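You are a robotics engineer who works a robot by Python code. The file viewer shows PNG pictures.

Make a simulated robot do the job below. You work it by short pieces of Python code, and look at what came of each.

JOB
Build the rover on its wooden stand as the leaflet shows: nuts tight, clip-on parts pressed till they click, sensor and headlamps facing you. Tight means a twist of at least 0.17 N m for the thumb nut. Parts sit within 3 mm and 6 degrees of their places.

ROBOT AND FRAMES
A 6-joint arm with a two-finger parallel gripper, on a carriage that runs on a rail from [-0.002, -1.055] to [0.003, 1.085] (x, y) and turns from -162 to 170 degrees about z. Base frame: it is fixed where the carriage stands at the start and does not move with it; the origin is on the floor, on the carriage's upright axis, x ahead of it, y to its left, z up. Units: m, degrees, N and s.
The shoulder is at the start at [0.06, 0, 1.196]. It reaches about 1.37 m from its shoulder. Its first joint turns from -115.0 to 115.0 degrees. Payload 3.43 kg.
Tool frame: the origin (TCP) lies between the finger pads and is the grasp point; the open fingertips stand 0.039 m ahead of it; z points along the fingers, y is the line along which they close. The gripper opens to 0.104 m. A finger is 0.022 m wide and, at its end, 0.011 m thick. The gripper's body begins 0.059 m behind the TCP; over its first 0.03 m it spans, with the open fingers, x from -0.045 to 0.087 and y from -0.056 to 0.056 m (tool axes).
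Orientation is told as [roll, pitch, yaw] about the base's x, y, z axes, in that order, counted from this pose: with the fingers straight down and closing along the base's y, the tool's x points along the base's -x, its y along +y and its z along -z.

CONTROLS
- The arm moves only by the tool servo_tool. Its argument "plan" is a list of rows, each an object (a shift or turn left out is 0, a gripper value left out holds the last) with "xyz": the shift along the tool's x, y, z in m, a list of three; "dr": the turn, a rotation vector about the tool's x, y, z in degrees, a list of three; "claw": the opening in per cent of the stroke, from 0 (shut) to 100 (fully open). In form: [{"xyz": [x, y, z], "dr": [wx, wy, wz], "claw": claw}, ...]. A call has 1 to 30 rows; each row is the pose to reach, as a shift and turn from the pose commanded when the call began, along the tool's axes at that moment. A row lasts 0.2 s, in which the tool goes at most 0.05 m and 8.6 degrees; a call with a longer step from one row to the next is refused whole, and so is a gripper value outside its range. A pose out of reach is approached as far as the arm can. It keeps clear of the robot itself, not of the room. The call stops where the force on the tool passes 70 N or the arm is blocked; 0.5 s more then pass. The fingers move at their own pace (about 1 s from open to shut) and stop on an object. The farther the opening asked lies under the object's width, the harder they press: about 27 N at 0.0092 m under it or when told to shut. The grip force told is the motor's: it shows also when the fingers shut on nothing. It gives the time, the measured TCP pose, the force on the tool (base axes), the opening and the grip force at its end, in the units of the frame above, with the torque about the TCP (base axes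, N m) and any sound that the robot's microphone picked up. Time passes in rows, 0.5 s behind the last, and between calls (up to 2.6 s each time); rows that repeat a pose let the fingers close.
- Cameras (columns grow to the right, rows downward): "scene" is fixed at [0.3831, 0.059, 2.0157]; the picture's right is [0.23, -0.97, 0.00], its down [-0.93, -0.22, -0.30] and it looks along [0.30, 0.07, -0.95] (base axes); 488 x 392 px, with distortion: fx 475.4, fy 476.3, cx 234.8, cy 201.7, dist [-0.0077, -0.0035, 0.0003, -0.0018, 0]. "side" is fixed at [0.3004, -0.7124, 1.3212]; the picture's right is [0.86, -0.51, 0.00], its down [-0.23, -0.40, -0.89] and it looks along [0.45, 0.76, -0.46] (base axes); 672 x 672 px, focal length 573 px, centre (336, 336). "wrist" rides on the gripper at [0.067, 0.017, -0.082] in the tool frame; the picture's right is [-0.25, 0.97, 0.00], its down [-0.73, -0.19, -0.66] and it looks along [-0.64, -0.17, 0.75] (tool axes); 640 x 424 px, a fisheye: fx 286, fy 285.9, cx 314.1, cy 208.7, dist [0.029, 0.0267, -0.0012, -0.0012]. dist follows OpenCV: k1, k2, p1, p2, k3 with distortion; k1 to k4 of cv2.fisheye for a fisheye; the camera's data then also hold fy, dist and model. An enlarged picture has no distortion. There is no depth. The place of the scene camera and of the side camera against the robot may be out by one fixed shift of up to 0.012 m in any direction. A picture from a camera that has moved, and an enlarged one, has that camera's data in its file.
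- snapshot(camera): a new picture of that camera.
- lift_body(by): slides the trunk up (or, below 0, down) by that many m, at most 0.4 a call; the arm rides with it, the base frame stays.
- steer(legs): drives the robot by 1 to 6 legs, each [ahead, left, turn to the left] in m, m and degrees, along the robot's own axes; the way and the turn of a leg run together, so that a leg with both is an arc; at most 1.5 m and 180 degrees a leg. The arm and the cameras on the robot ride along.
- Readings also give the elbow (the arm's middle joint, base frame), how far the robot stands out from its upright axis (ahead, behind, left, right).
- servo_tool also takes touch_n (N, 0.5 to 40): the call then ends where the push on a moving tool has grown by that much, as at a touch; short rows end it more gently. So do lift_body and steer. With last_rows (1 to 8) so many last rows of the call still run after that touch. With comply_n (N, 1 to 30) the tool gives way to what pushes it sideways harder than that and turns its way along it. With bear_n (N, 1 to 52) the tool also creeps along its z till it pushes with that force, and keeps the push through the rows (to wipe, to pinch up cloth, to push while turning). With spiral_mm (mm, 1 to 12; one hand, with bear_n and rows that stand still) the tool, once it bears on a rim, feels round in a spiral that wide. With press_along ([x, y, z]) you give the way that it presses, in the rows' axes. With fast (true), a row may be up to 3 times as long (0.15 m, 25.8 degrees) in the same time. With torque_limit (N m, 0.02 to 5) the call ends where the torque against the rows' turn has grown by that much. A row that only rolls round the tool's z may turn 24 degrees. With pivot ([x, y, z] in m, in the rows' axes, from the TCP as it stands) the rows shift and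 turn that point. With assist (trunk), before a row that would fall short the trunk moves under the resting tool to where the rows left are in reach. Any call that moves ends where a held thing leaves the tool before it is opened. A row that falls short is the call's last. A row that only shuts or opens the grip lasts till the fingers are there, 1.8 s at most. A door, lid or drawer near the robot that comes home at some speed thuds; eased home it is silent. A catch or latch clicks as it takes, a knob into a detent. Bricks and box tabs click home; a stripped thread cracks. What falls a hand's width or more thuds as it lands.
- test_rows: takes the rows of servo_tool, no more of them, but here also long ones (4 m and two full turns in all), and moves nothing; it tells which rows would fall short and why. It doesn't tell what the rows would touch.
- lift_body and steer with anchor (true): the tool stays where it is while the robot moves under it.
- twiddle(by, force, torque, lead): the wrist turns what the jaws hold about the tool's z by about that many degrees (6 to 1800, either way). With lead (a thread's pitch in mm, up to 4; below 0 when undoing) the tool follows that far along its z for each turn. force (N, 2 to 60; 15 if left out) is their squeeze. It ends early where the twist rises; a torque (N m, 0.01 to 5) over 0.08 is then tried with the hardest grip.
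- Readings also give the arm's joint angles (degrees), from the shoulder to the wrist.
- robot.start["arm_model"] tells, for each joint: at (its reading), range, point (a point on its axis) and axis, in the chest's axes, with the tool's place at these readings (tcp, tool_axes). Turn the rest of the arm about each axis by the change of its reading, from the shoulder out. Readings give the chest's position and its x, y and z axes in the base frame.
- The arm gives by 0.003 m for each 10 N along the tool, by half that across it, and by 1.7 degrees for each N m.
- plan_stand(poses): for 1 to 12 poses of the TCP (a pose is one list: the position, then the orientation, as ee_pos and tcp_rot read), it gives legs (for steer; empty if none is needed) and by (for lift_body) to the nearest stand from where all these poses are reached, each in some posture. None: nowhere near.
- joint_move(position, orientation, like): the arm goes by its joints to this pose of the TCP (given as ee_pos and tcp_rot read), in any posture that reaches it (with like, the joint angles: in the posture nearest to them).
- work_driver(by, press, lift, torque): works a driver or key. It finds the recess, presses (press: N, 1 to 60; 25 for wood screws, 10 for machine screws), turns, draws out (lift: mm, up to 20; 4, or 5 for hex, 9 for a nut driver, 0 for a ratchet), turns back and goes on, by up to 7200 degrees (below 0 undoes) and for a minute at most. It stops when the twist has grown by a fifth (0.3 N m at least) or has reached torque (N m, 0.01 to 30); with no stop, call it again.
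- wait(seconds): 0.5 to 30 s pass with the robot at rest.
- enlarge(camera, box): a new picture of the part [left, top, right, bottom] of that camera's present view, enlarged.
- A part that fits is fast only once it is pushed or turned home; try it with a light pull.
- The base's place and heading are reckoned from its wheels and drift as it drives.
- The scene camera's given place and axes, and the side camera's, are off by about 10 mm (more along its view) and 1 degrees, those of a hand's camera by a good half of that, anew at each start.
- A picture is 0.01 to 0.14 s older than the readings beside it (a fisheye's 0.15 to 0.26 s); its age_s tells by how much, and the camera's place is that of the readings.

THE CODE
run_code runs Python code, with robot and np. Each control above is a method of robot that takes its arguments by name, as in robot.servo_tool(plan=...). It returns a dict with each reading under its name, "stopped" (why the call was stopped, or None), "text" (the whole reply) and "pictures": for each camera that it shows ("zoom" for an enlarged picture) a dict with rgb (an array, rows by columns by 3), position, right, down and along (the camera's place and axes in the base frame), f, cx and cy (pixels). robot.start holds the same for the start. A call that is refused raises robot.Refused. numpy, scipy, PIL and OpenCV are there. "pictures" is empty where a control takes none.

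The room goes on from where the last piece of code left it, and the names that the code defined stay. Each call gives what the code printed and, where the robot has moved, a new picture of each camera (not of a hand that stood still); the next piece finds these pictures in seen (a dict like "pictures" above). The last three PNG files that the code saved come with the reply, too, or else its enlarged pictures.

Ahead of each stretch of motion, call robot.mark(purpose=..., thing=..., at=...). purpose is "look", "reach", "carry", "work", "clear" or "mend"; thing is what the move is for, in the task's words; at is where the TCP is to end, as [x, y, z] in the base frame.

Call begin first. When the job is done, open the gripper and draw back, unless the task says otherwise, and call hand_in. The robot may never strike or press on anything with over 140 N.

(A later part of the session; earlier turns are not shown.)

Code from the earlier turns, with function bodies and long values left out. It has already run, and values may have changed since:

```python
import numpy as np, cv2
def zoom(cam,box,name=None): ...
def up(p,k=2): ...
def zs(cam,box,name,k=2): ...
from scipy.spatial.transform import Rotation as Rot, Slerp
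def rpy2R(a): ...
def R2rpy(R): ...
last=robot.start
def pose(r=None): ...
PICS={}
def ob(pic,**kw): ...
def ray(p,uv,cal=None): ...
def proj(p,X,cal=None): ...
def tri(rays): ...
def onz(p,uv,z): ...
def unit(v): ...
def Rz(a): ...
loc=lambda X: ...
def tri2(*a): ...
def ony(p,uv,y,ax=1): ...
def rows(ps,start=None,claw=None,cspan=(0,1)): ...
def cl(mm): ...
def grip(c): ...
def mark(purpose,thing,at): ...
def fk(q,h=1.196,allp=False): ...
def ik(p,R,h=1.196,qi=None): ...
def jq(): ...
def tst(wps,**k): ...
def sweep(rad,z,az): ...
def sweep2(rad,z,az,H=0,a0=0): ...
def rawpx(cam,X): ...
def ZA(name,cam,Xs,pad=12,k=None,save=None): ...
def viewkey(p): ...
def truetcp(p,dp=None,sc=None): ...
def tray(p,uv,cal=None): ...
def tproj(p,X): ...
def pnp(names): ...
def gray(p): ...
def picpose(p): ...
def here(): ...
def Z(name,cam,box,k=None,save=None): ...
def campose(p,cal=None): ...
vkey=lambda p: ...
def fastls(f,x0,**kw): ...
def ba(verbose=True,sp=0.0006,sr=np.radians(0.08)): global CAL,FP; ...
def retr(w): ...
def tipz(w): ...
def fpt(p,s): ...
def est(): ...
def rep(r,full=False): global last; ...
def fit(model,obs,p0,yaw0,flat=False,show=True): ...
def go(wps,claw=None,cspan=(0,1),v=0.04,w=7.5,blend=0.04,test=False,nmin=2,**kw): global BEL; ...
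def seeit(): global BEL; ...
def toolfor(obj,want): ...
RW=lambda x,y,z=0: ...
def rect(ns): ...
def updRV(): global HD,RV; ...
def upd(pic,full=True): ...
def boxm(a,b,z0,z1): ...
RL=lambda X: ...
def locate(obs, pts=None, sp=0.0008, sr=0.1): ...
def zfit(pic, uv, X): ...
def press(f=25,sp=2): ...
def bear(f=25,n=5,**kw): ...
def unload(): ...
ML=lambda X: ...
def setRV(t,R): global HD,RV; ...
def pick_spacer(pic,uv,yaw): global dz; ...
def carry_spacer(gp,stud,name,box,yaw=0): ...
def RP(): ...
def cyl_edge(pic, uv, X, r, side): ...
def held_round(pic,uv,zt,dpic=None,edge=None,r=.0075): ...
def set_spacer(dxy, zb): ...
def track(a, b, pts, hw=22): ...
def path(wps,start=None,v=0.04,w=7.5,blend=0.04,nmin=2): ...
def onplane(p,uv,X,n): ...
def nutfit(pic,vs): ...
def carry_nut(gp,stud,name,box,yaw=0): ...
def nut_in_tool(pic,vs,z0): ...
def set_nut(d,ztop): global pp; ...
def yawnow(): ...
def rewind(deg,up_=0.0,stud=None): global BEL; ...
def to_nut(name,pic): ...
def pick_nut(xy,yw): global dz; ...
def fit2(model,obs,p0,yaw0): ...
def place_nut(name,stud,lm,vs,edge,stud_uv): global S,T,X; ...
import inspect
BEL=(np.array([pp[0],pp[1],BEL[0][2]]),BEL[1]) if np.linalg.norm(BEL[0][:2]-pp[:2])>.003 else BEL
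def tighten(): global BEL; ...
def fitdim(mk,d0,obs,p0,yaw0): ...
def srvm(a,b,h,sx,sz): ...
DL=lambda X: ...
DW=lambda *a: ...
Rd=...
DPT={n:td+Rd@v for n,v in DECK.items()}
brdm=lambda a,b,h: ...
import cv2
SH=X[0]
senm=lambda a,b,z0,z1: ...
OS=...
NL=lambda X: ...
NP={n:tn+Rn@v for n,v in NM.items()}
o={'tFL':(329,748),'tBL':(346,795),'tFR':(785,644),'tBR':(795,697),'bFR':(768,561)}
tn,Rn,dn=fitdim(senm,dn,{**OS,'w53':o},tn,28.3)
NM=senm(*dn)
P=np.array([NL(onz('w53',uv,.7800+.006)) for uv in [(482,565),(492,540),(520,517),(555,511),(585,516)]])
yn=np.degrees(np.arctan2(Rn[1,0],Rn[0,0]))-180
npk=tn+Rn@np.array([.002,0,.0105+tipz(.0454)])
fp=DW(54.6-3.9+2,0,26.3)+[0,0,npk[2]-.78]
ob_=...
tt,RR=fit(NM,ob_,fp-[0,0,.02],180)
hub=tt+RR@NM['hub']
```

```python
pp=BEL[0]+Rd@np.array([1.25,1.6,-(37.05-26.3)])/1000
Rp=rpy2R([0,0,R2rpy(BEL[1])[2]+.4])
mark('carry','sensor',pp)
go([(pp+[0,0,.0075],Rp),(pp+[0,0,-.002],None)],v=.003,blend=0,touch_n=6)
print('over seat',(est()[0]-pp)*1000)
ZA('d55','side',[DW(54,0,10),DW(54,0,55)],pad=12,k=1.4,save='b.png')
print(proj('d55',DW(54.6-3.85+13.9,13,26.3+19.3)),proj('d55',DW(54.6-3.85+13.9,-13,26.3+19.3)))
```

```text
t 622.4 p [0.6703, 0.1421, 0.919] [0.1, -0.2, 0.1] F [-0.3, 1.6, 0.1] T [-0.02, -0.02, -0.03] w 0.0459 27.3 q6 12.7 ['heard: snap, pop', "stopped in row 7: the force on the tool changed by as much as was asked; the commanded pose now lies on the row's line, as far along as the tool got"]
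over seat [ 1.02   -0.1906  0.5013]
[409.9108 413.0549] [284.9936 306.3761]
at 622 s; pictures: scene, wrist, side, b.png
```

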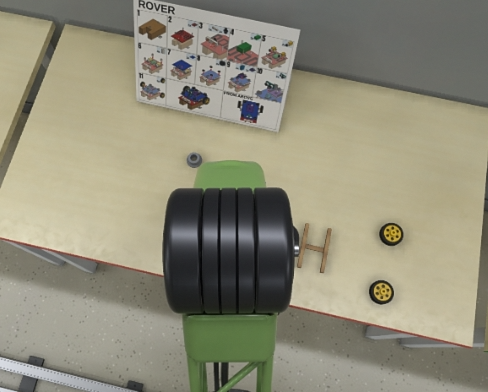

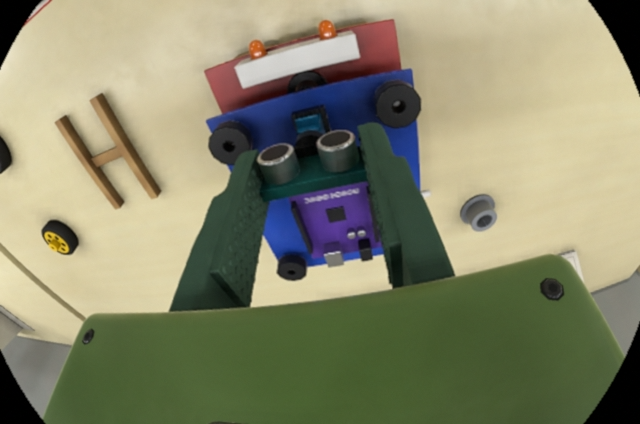

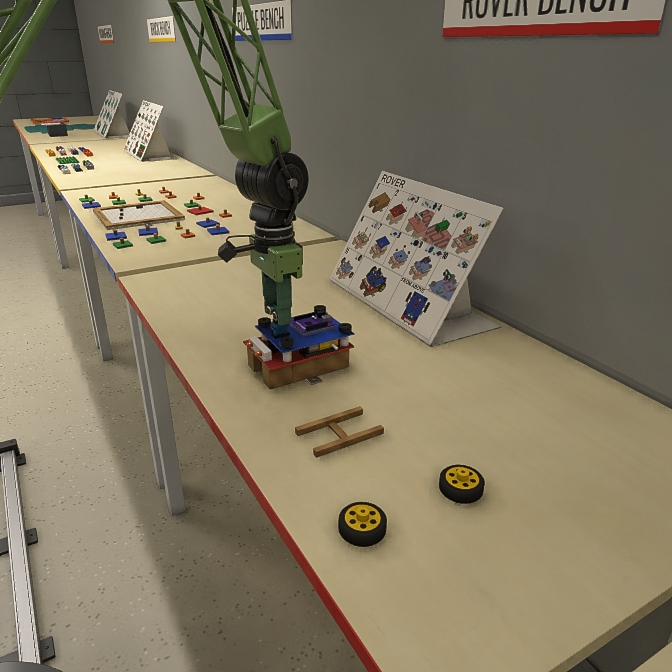

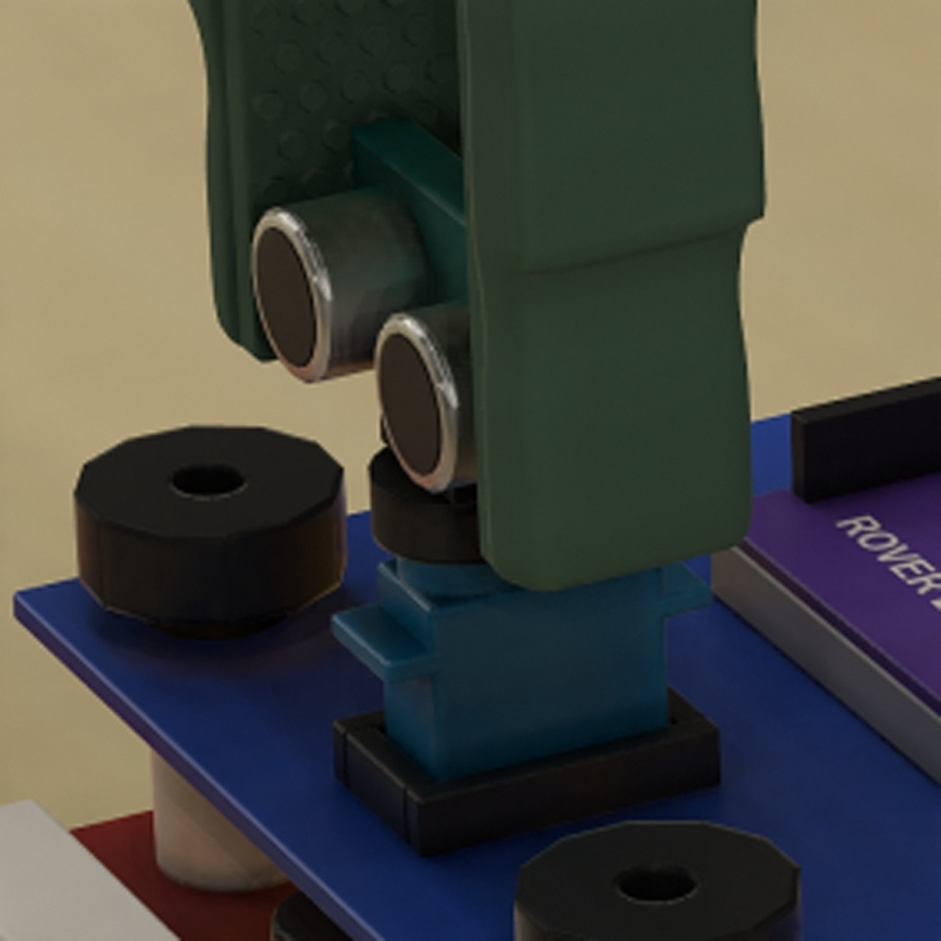

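```python
print(last['text'])
for nm,X in [('tabFL',DW(65.5,5.9,18.2)),('tabFR',DW(65.4,-5.9,18.2)),('frFL',DW(63.9,9.2,6)),('bc4',DPT['bc4'])]: print(nm,proj('d55',X))
ZA('d55b','side',[DW(54,0,0),DW(54,0,70)],pad=20,k=1.6,save='b.png')
Z('w55','wrist',[260,80,370,200],k=1.6,save='a.png')
```

```text
time_s: 622.4
ee_pos: [0.6703, 0.1421, 0.919]
tcp_rot: [0.1, -0.2, 0.1]
contact_force: [-0.3, 1.6, 0.1]
torque: [-0.02, -0.02, -0.03]
grip_width: 0.0459
grasp_force: 27.3
joint angles: [-13.4, 33.4, 0.0, 125.8, 0.3, 20.7, 12.7]
elbow: [0.4687, 0.0969, 1.5467]
joints allow a turn about the tool's z of: [160.0, -180.0]
trunk travel left (down, up): [-0.611, 0.379]
robot x, y, heading: [-0.001, 0.004, -0.2]
stands out: [0.734, 0.254, 1.315, 1.285]
chest position: [-0.0003, 0.0001, 0.9953]
chest axes: [[1.0, -0.0036, 0.0], [0.0036, 1.0, 0.0], [0.0, 0.0, 1.0]]
heard: snap, pop
stopped in row 7: the force on the tool changed by as much as was asked; the commanded pose now lies on the row's line, as far along as the tool got
tabFL [379.8704 667.5684]
tabFR [324.8255 616.9618]
frFL [417.9658 801.4164]
bc4 [ 15.1738 592.5324]
at 622 s; pictures: b.png, a.png
```

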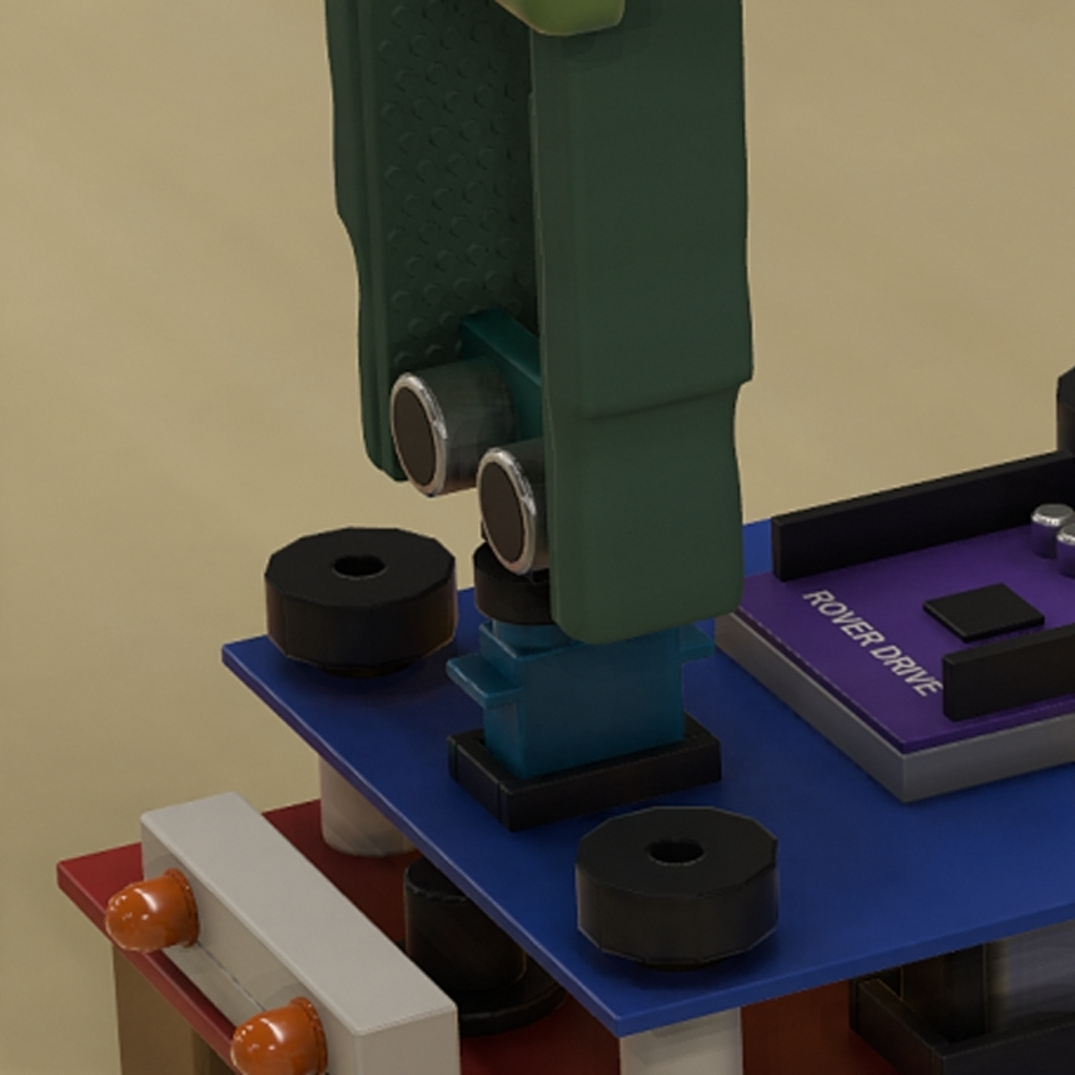

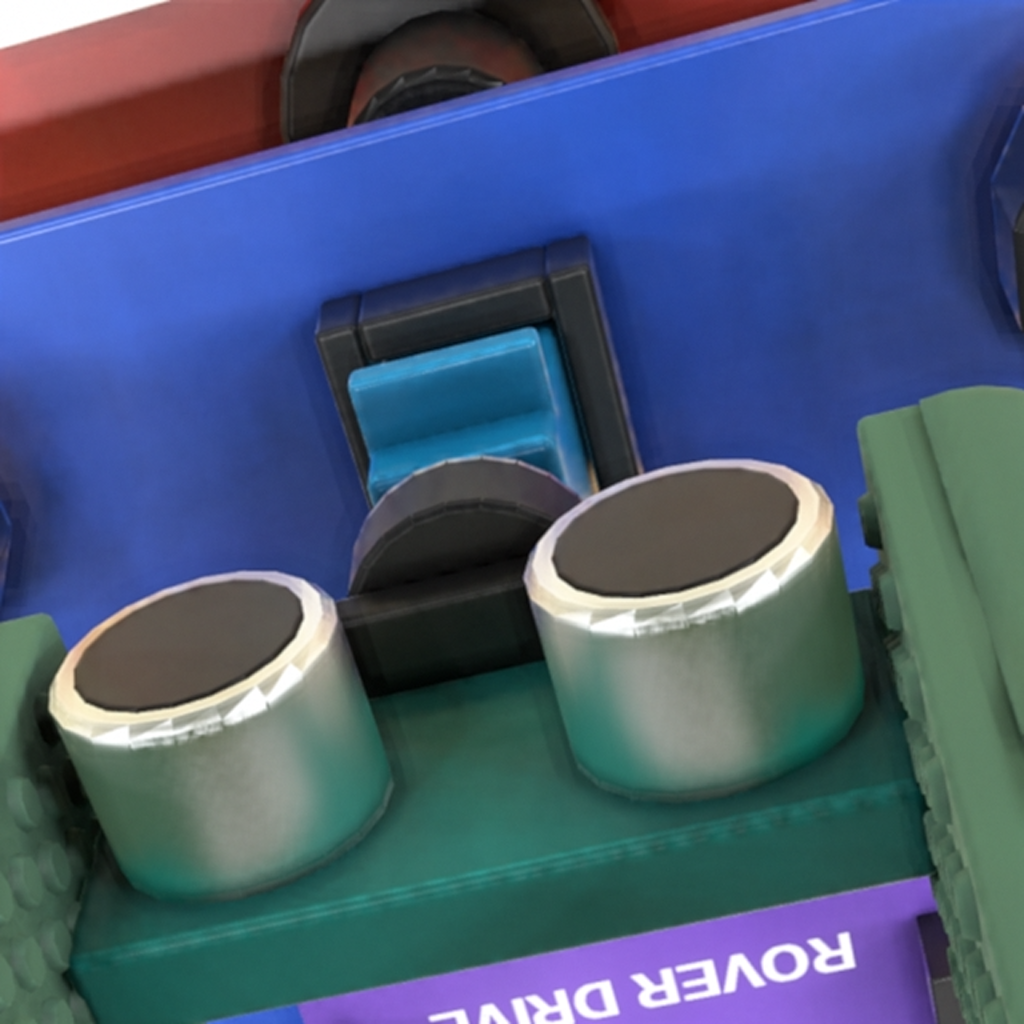

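```python
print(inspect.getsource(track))
pts=[(447,662),(484,700),(520,690),(524,775),(683,740),(485,735),(512,826),(720,738),(448,738),(617,1020),(223,645),(905,750),(358,565),(676,850),(57,865),(350,1025)]
print(np.array(track('d54','d55b',pts))-np.array(pts))
```

```text
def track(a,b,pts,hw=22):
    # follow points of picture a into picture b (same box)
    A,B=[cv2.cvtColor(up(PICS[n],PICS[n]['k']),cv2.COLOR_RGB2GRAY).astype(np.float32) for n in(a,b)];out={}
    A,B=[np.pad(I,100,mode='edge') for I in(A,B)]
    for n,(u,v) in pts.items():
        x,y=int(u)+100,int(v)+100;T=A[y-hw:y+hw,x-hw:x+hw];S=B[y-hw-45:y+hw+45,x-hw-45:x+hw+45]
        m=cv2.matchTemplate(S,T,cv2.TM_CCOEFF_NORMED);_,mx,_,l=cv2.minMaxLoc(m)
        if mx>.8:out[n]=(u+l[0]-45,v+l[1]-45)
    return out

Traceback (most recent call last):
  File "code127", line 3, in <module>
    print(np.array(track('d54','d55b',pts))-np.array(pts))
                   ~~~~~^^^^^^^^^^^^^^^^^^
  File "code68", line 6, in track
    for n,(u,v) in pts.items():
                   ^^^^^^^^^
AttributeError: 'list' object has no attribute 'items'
at 622 s; pictures: none, as the robot has not moved
```

```python
def subtrack(a,b,pts,hw=16):
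    A,B=[up(PICS[n],PICS[n]['k']).astype(np.float32) for n in(a,b)];out=[]
    for u,v in pts:
        T=A[v-hw:v+hw,u-hw:u+hw];S=B[v-hw-10:v+hw+10,u-hw-10:u+hw+10]
        m=cv2.matchTemplate(S,T,cv2.TM_CCOEFF_NORMED);_,mx,_,(i,j)=cv2.minMaxLoc(m)
        q=lambda a,b,c:.5*(a-c)/(a-2*b+c)
        du=q(m[j,i-1],m[j,i],m[j,i+1]) if 0<i<20 else 0;dv=q(m[j-1,i],m[j,i],m[j+1,i]) if 0<j<20 else 0
        out.append((u,v,round(float(i-10+du),2),round(float(j-10+dv),2),round(mx,2)))
    return out
for o in subtrack('d54','d55b',pts):print(o)
```

```text
(447, 662, 0.29, 1.15, 0.94)
(484, 700, 0.7, 2.16, 0.92)
(520, 690, 0.81, 1.59, 0.85)
(524, 775, 0.1, 0.07, 0.98)
(683, 740, 0.62, -0.02, 0.98)
(485, 735, 0.92, -0.0, 0.99)
(512, 826, -0.02, 0.15, 1.0)
(720, 738, -0.0, -0.1, 0.99)
(448, 738, -0.05, 0.1, 0.98)
(617, 1020, -0.11, 0.04, 1.0)
(223, 645, 0.01, -0.05, 1.0)
(905, 750, -0.0, 0.0, 0.99)
(358, 565, 0.14, -0.08, 0.99)
(676, 850, -0.19, -0.05, 0.99)
(57, 865, -0.01, -0.05, 1.0)
(350, 1025, -0.09, 0.07, 1.0)
at 622 s; pictures: none, as the robot has not moved
```

```python
mark('work','sensor',BEL[0]+[0,0,.003])
go([(BEL[0]+[0,0,.003],None)],v=.001,blend=0,touch_n=3)
print(last['text'][-300:])
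ZA('d56','side',[DW(54,0,0),DW(54,0,70)],pad=20,k=1.6,save='b.png')
for o in subtrack('d55b','d56',pts):print(o)
```

```text
t 623.8 p [0.6703, 0.143, 0.9217] [0.1, -0.2, 0.1] F [-1.2, 0.5, 0.2] T [0.01, 0.01, 0.03] w 0.0459 26.9 q6 12.7 
oints allow a turn about the tool's z of: [160.0, -180.0]
trunk travel left (down, up): [-0.611, 0.379]
robot x, y, heading: [-0.001, 0.004, -0.2]
stands out: [0.735, 0.254, 1.315, 1.285]
chest position: [-0.0003, 0.0001, 0.9954]
chest axes: [[1.0, -0.0036, 0.0], [0.0036, 1.0, 0.0], [0.0, 0.0, 1.0]]
(447, 662, 8.3, -10.0, 0.57)
(484, 700, 8.17, -10.0, 0.54)
(520, 690, 0.35, -10.0, 0.39)
(524, 775, 1.05, -0.52, 0.98)
(683, 740, 0.96, -0.07, 0.98)
(485, 735, 0.98, 0.11, 0.99)
(512, 826, 0.15, 0.03, 1.0)
(720, 738, -0.06, 0.06, 1.0)
(448, 738, 0.01, -0.02, 0.99)
(617, 1020, -0.01, 0.01, 1.0)
(223, 645, 0.01, -0.0, 1.0)
(905, 750, 0.02, 0.01, 1.0)
(358, 565, 0.02, 0.01, 1.0)
(676, 850, 0.14, -0.01, 0.99)
(57, 865, 0.01, -0.01, 1.0)
(350, 1025, -0.03, 0.02, 1.0)
at 624 s; pictures: scene, wrist, side, b.png
```

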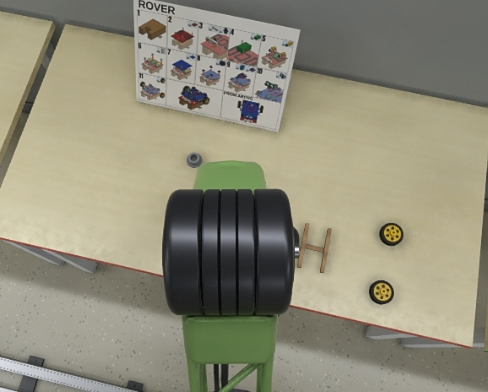

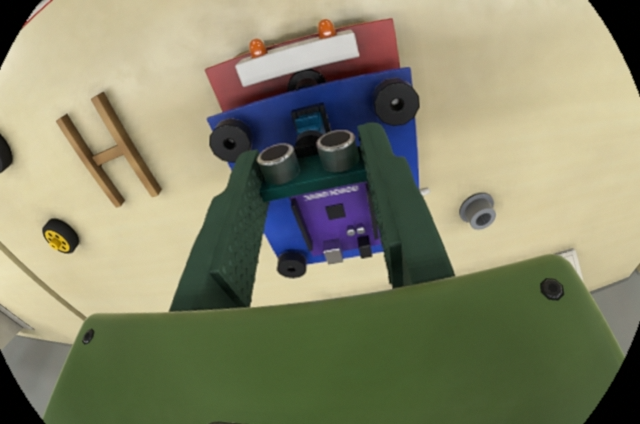

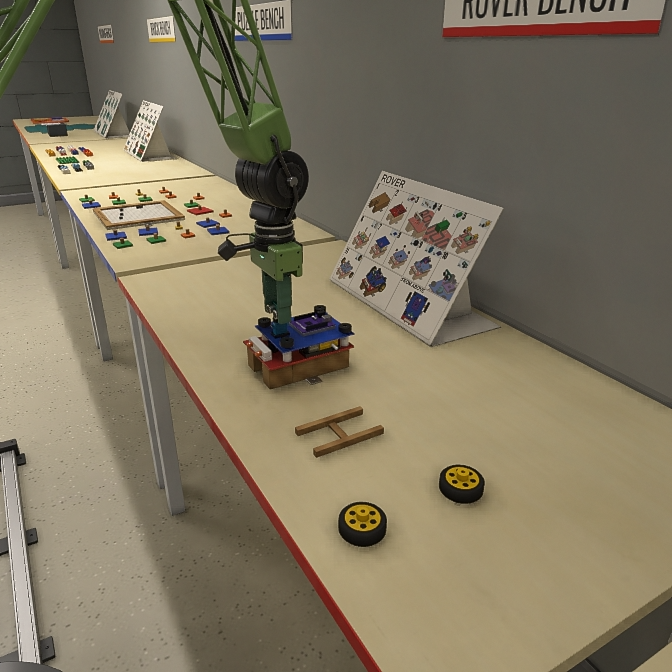

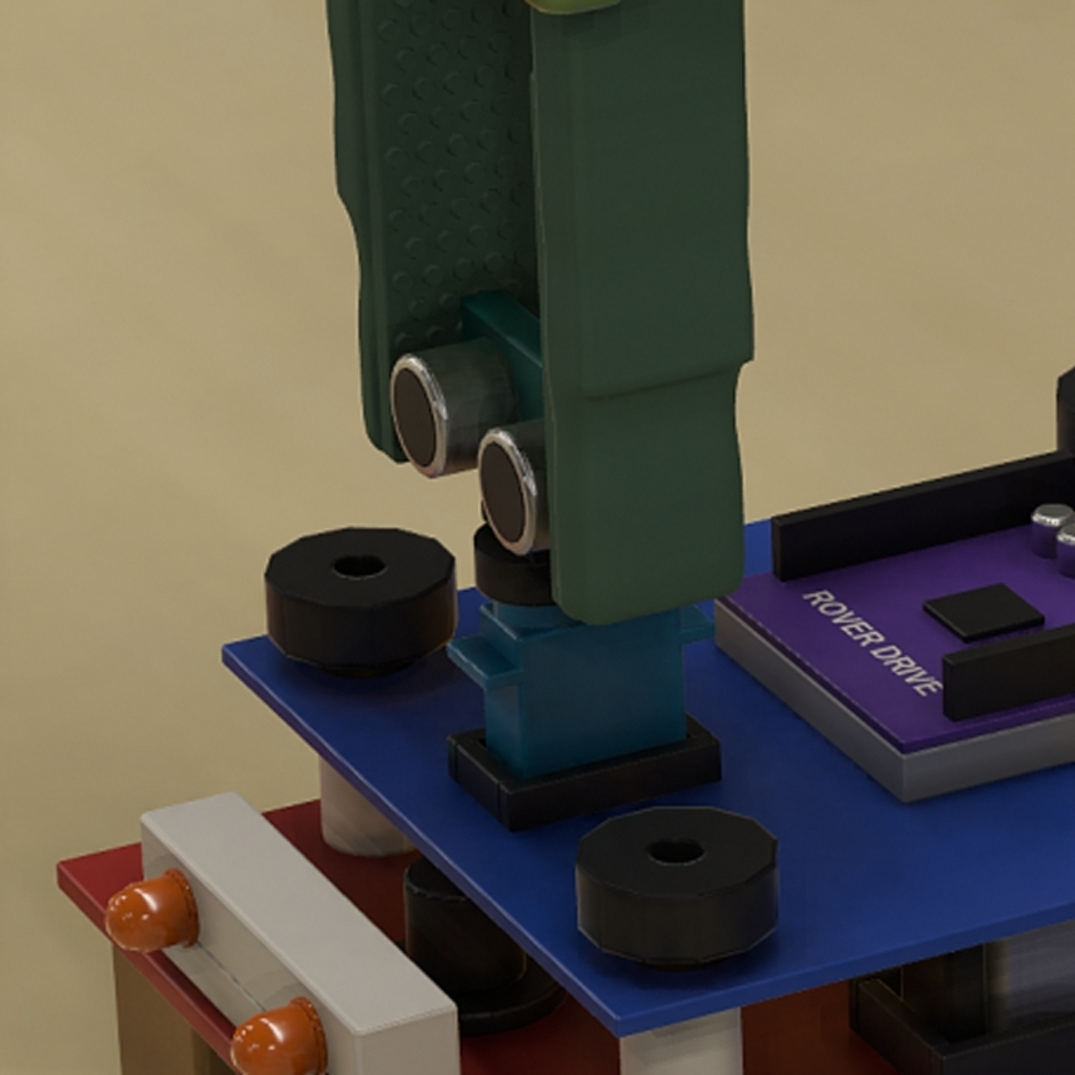

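```python
Z('w56','wrist',[170,20,450,260],k=2,save='a.png')
ZA('d56z','side',[DW(54,0,10),DW(54,0,55)],pad=12,k=1.4,save='b.png')
print(rep(robot.wait(seconds=1.0)) and None)
```

```text
t 624.8 p [0.6703, 0.143, 0.9217] [0.1, -0.2, 0.1] F [0.1, 0.6, -0.6] T [0.01, -0.01, 0.02] w 0.0459 26.9 q6 12.7 ['mean force: [-0.34, 0.07, 0.15]']
None
at 625 s; pictures: scene, wrist, side, a.png, b.png
```

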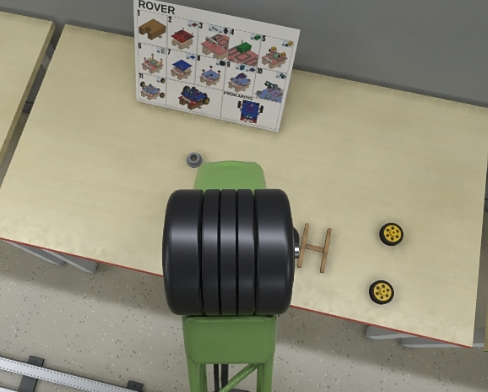

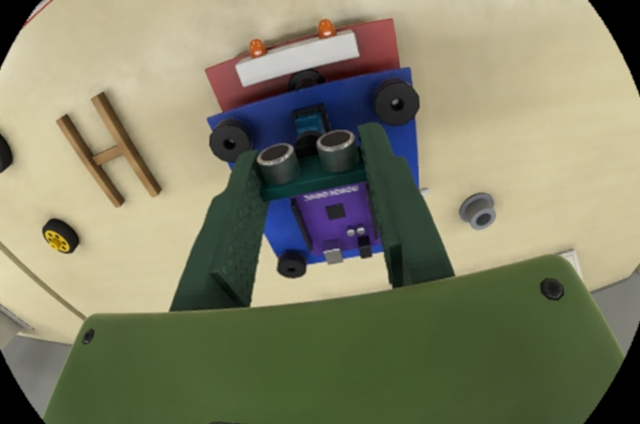

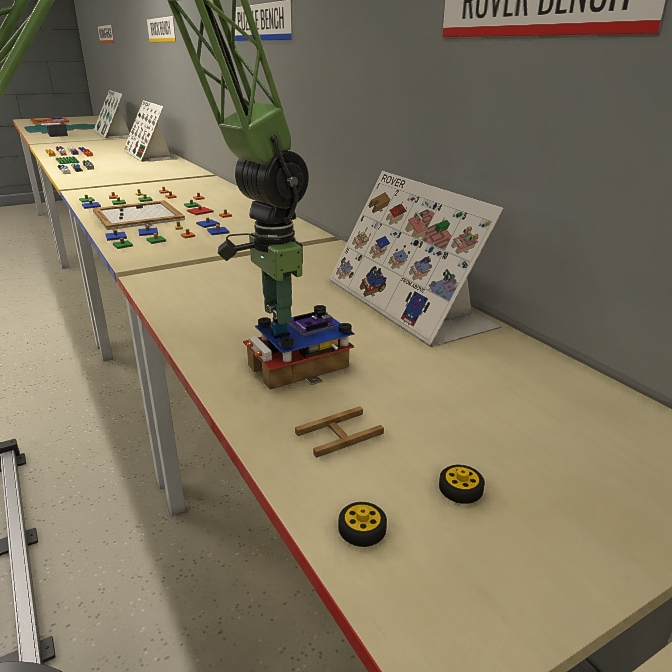

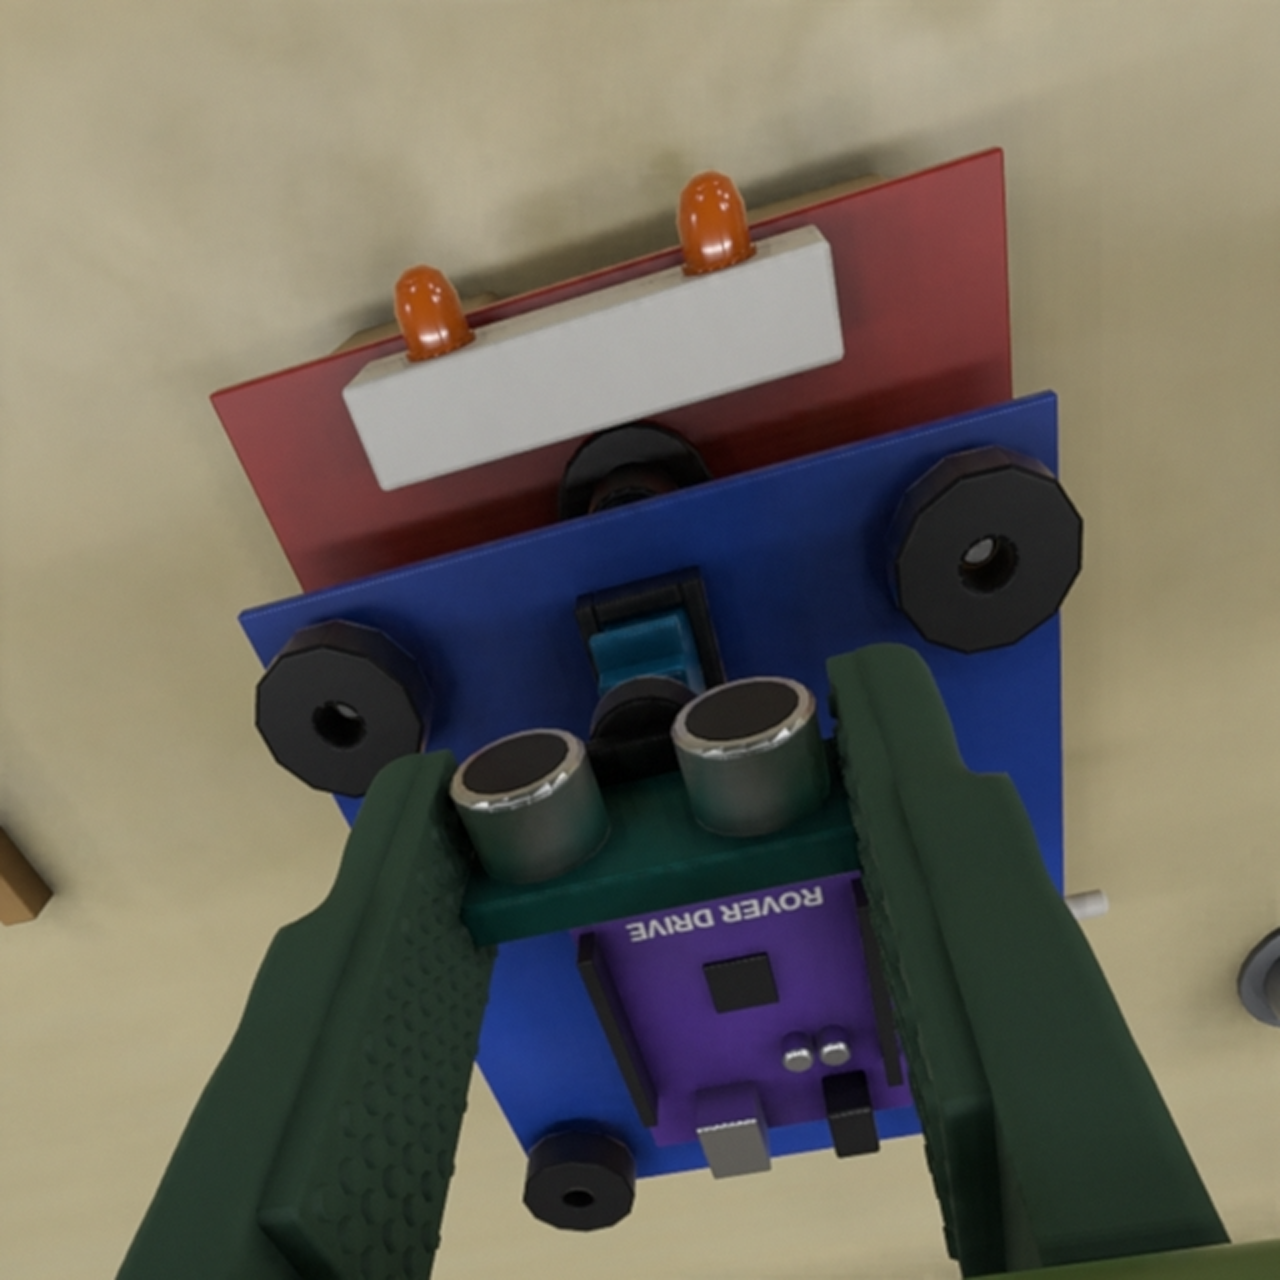

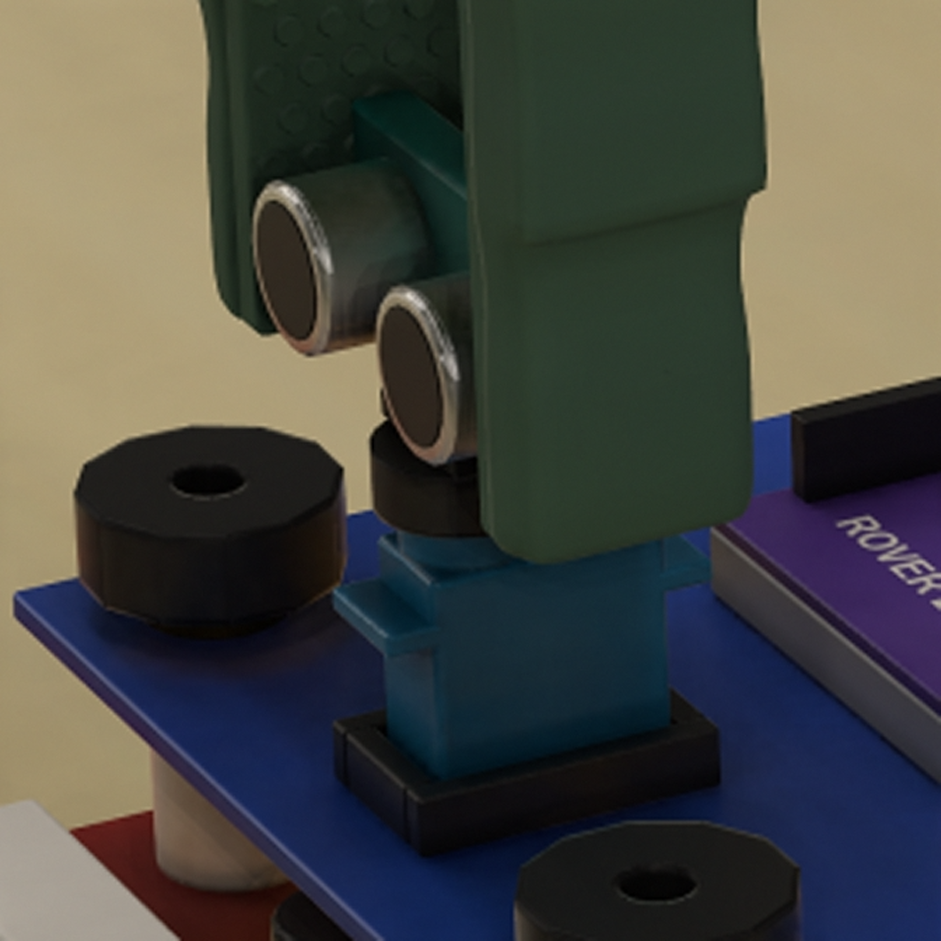

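```python
b0=BEL
locate({'w56':{'rc1':(211,397),'rc2':(1002,150),'bc3':(239,618),'bc4':(1056,399),'rs2':(980,549)}},{**RP(),**DPT})
for nm,a,b in [('tabFL',(589,638),(485,683)),('tabFR',(677,614),(449,644))]:
    X=tri2('w56',a,'d56',b);print(nm,DL(X[0]),X[1])
print(b0[0],BEL[0],R2rpy(BEL[1]))
pts2=[(665,584),(583,603)]
for o in subtrack('w54','w56',[(515,763),(744,710),(645,678),(470,912)],hw=24):print(o)
ob_={'d56':{'xR':(415,415),'xL':(503,488),'tFR':(463,300),'tBR':(501,289)},'w56':{'xL':(515,763),'xR':(744,710),'tFL':(464,908),'tBL':(478,947)}}
tt,RR=fit(NM,ob_,fp-[0,0,.02],180)
hub=tt+RR@NM['hub'];print(DL(hub),np.degrees(Rot.from_matrix(Rd.T@RR).as_rotvec()))
```

```text
dp [-1.11 -0.4  -0.33 -0.03  0.05  0.05] [('rs2', [-4.0, -1.0])]
tabFL [65.0308  6.0477 20.1813] 0.00018508443227887133
tabFR [64.8497 -5.9786 20.3123] 0.0006320791471855588
[0.6696 0.1438 0.9212] [0.6695 0.1439 0.9212] [ 0.0885 -0.0479  0.2207]
(515, 763, 0.17, 0.08, 0.99)
(744, 710, -0.16, -0.04, 0.99)
(645, 678, -0.01, -0.3, 0.71)
(470, 912, -0.02, 0.1, 0.99)
fit [  0.6711   0.144    0.8839 179.7083   0.2833  -1.4559] rms 1.9 []
[54.8937 -0.0436 29.7072] [ 0.2768 -1.4571 -0.5026]
at 625 s; pictures: none, as the robot has not moved
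```

```python
piv=DW(49.1,0,2.3);Q=Rot.from_rotvec(Rd[:,1]*np.radians(1.2)).as_matrix()
p1=piv+Q@(BEL[0]-piv);R1=Q@BEL[1]
seat=p1-[0,0,.0023]
mark('mend','servo',seat)
go([(seat+[0,0,.0075],R1),(seat+[0,0,.0016],None)],v=.003,blend=0,touch_n=4)
print(last.get('heard'))
r=bear(8,5);print(r['text'][-400:])
ZA('d57','side',[DW(54,0,0),DW(54,0,70)],pad=20,k=1.6,save='b.png')
for o in subtrack('d54','d57',pts):print(o)
```

```text
t 626.3 p [0.6694, 0.1423, 0.9207] [-0.1, -1.2, 0.3] F [0.5, 0.1, -0.4] T [0.05, 0.03, 0.0] w 0.0459 26.6 q6 14.2 
None
t 627.5 p [0.6693, 0.1428, 0.9187] [-0.1, -1.2, 0.3] F [-0.7, -0.5, 8.0] T [0.0, 0.07, -0.01] w 0.0459 26.7 q6 14.2 ['mean force: [-0.44, -0.06, 4.56]']
oint angles: [-13.5, 33.2, 0.0, 126.3, -1.1, 19.3, 14.2]
elbow: [0.4661, 0.0963, 1.547]
joints allow a turn about the tool's z of: [160.0, -180.0]
trunk travel left (down, up): [-0.611, 0.379]
robot x, y, heading: [-0.001, 0.004, -0.2]
stands out: [0.73, 0.254, 1.315, 1.285]
chest position: [-0.0005, -0.0, 0.9955]
chest axes: [[1.0, -0.0036, 0.0002], [0.0036, 1.0, 0.0001], [-0.0002, -0.0001, 1.0]]
(447, 662, 0.39, 6.06, 0.93)
(484, 700, 0.7, 6.27, 0.89)
(520, 690, 0.25, 5.73, 0.84)
(524, 775, 0.97, -0.31, 0.97)
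(683, 740, 1.8, -0.12, 0.95)
(485, 735, 2.08, 0.17, 0.98)
(512, 826, -0.01, 0.19, 0.99)
(720, 738, 0.12, -0.24, 0.99)
(448, 738, -0.06, 0.14, 0.97)
(617, 1020, -0.12, 0.04, 1.0)
(223, 645, 0.01, -0.06, 1.0)
(905, 750, -0.01, 0.0, 0.99)
(358, 565, 0.15, -0.07, 1.0)
(676, 850, -0.01, -0.06, 0.99)
(57, 865, -0.02, -0.02, 1.0)
(350, 1025, -0.18, 0.13, 1.0)
at 628 s; pictures: scene, wrist, side, b.png
```

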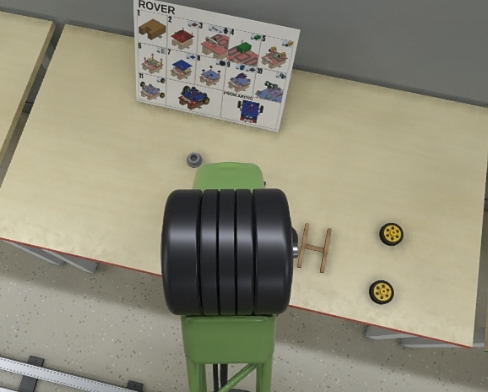

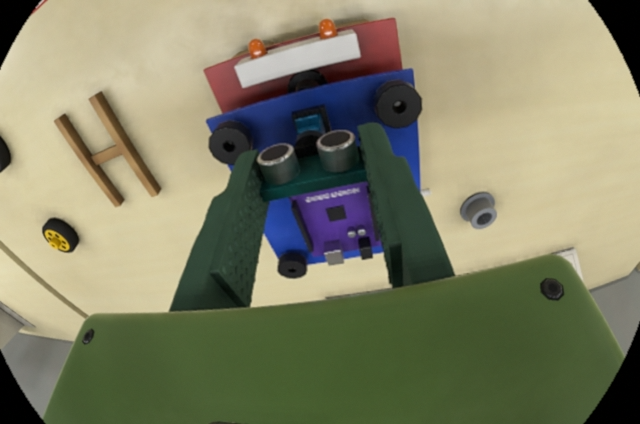

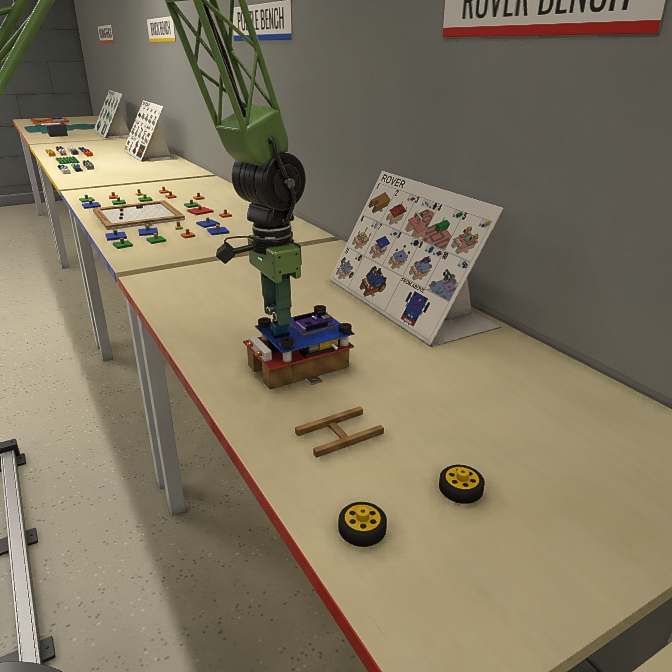

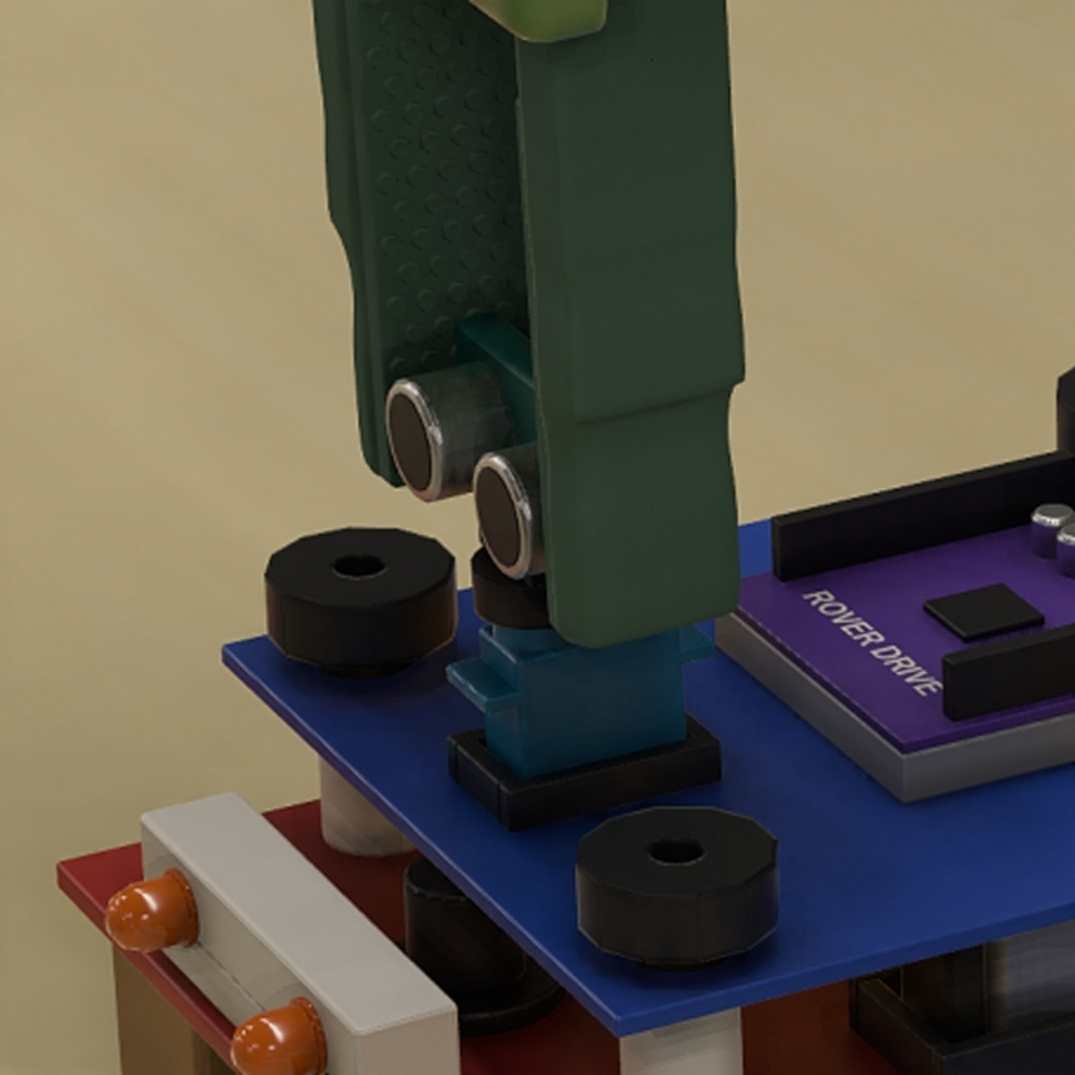

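```python
from scipy.ndimage import gaussian_filter
def vedge(n,u,vs,hw=9,ch=1):
    I=up(PICS[n],PICS[n]['k']).astype(float);G=gaussian_filter(I[...,ch]-.5*I[...,2],(2.5,1.2));out=[]
    for v in vs:
        g=np.abs(np.gradient(G[v,u-hw:u+hw+1]));i=np.argmax(g[1:-1])+1;out.append(u-hw+i+.5*(g[i-1]-g[i+1])/(g[i-1]-2*g[i]+g[i+1]))
    p=np.polyfit(vs,out,1);return round(np.degrees(p[0]),2),round(np.polyval(p,np.mean(vs)),2),np.std(np.polyval(p,vs)-out).round(2)
for n in ['d54','d55b','d56','d57']:
    print(n,vedge(n,683,np.arange(675,735,3)),vedge(n,484,np.arange(712,738,2)),vedge(n,522,np.arange(715,770,3)))
a,b=proj('d57',DW(38,5.8,6)),proj('d57',DW(38,5.8,16));print(np.degrees((a[0]-b[0])/(a[1]-b[1])),a,b)
a,b=proj('d57',DW(60,5.8,6)),proj('d57',DW(60,5.8,16));print(np.degrees((a[0]-b[0])/(a[1]-b[1])),a,b)
```

```text
d54 (np.float64(9.38), np.float64(685.56), np.float64(2.52)) (np.float64(2.74), np.float64(482.57), np.float64(0.16)) (np.float64(7.68), np.float64(519.76), np.float64(3.12))
d55b (np.float64(3.46), np.float64(684.82), np.float64(4.65)) (np.float64(4.55), np.float64(483.41), np.float64(0.23)) (np.float64(2.47), np.float64(519.12), np.float64(2.42))
d56 (np.float64(5.97), np.float64(686.77), np.float64(1.85)) (np.float64(1.99), np.float64(485.0), np.float64(0.08)) (np.float64(3.67), np.float64(519.57), np.float64(4.07))
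d57 (np.float64(6.66), np.float64(686.33), np.float64(2.2)) (np.float64(6.49), np.float64(484.43), np.float64(0.57)) (np.float64(2.22), np.float64(519.17), np.float64(1.89))
2.0272098088540194 [681.4423 737.0469] [678.9391 666.2963]
2.5889101181397667 [524.326  775.4427] [521.1053 704.1631]
at 628 s; pictures: none, as the robot has not moved
```

```python
mark('work','servo',BEL[0])
r=bear(17,4);print(r.get('heard'))
ZA('d58','side',[DW(54,0,0),DW(54,0,70)],pad=20,k=1.6,save='b.png')
for o in subtrack('d54','d58',pts[:6]):print(o)
```

```text
t 628.5 p [0.6693, 0.1428, 0.9185] [-0.1, -1.2, 0.3] F [-0.5, -0.2, 16.9] T [0.01, 0.06, -0.02] w 0.0459 27.2 q6 14.2 ['mean force: [-0.2, -0.3, 14.68]']
None
(447, 662, 0.23, 6.93, 0.95)
(484, 700, 0.44, 6.73, 0.9)
(520, 690, 0.06, 6.58, 0.87)
(524, 775, 0.51, -0.17, 0.98)
(683, 740, 1.5, -0.04, 0.96)
(485, 735, 1.65, 0.38, 0.98)
at 629 s; pictures: scene, wrist, side, b.png
```

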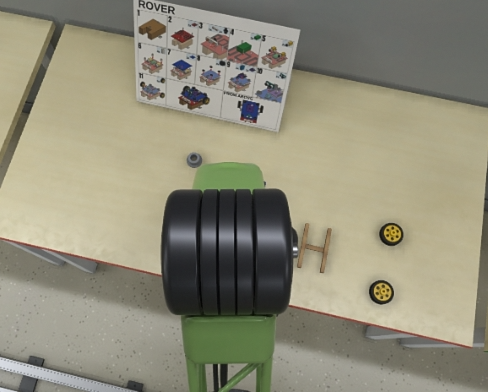

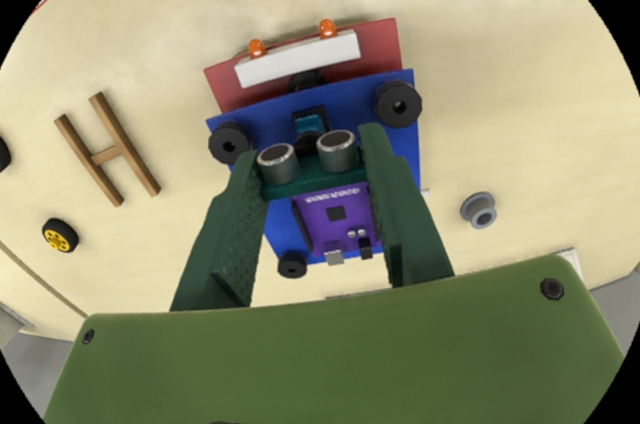

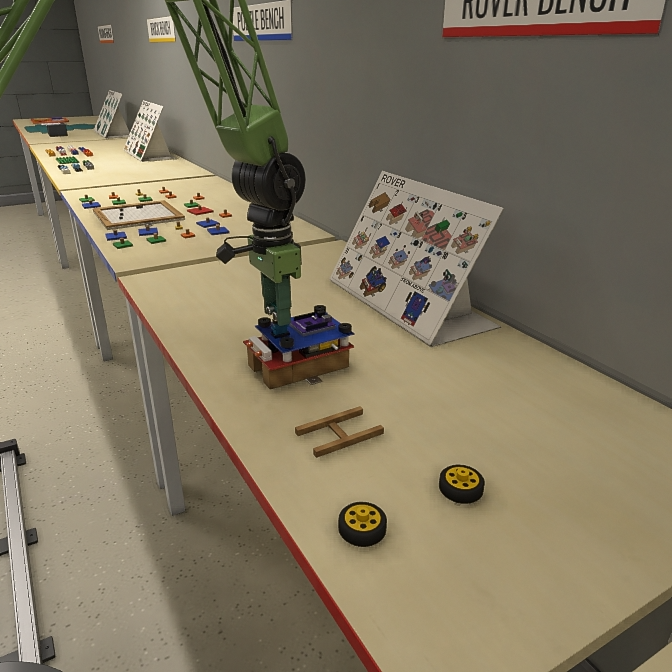

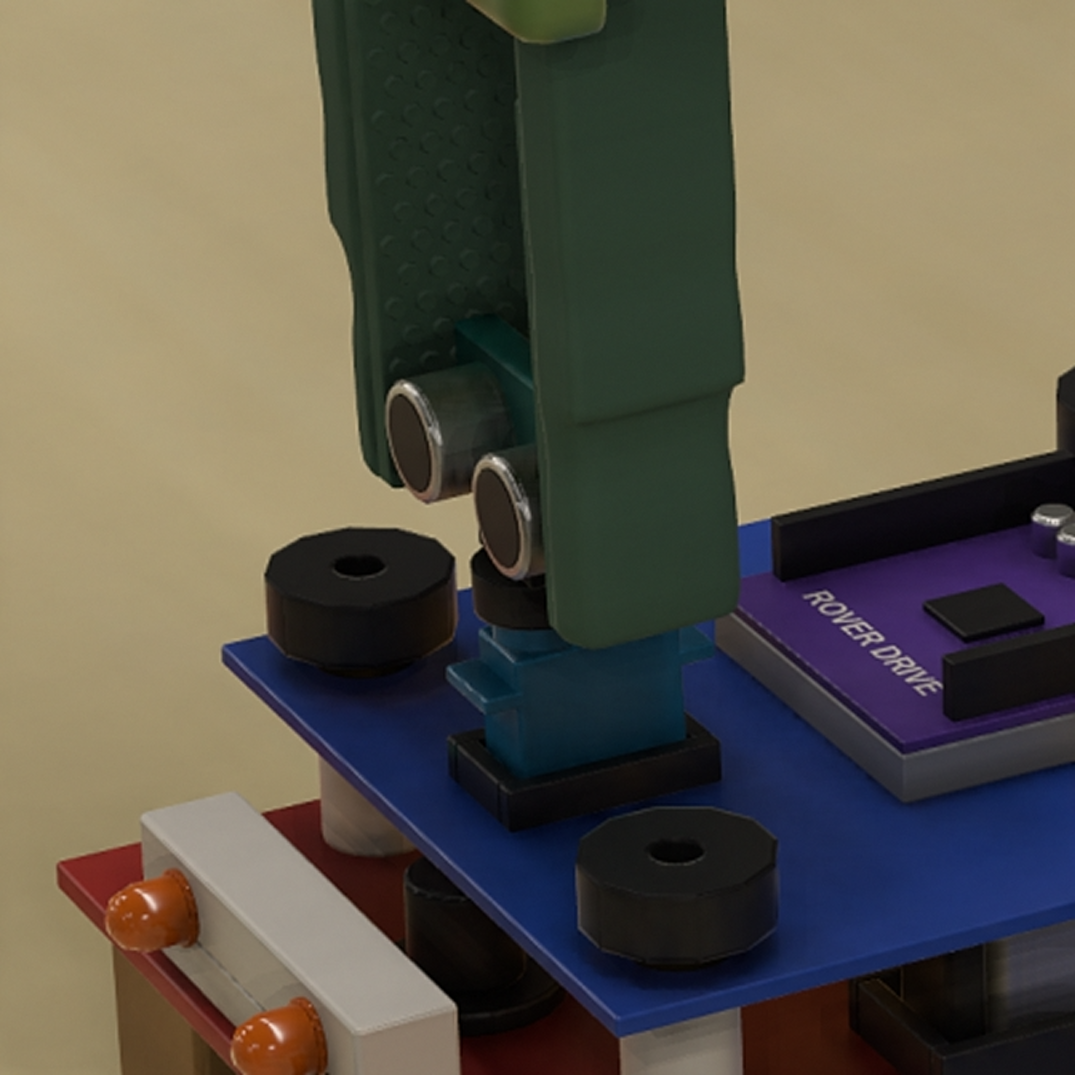

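```python
floorp=BEL[0].copy()
mark('mend','servo',floorp+[0,0,.014])
bear(1,4); floorp=BEL[0].copy()
go([(floorp+[0,0,.014],None)],v=.005,blend=0)
print(last.get('heard'))
Z('w59','wrist',[170,20,450,260],k=2,save='a.png')
ZA('d59','side',[DW(54,0,0),DW(54,0,70)],pad=20,k=1.6,save='b.png')
```

```text
t 629.5 p [0.6693, 0.1429, 0.9192] [-0.1, -1.2, 0.3] F [-0.1, 0.2, 0.4] T [0.02, 0.04, 0.0] w 0.0459 27.1 q6 14.3 ['mean force: [0.12, -0.03, 4.77]']
t 630.8 p [0.6682, 0.1432, 0.932] [-0.1, -1.2, 0.3] F [0.5, -0.6, -0.6] T [-0.07, -0.04, -0.02] w 0.0459 26.8 q6 14.2 
None
at 631 s; pictures: scene, wrist, side, a.png, b.png
```

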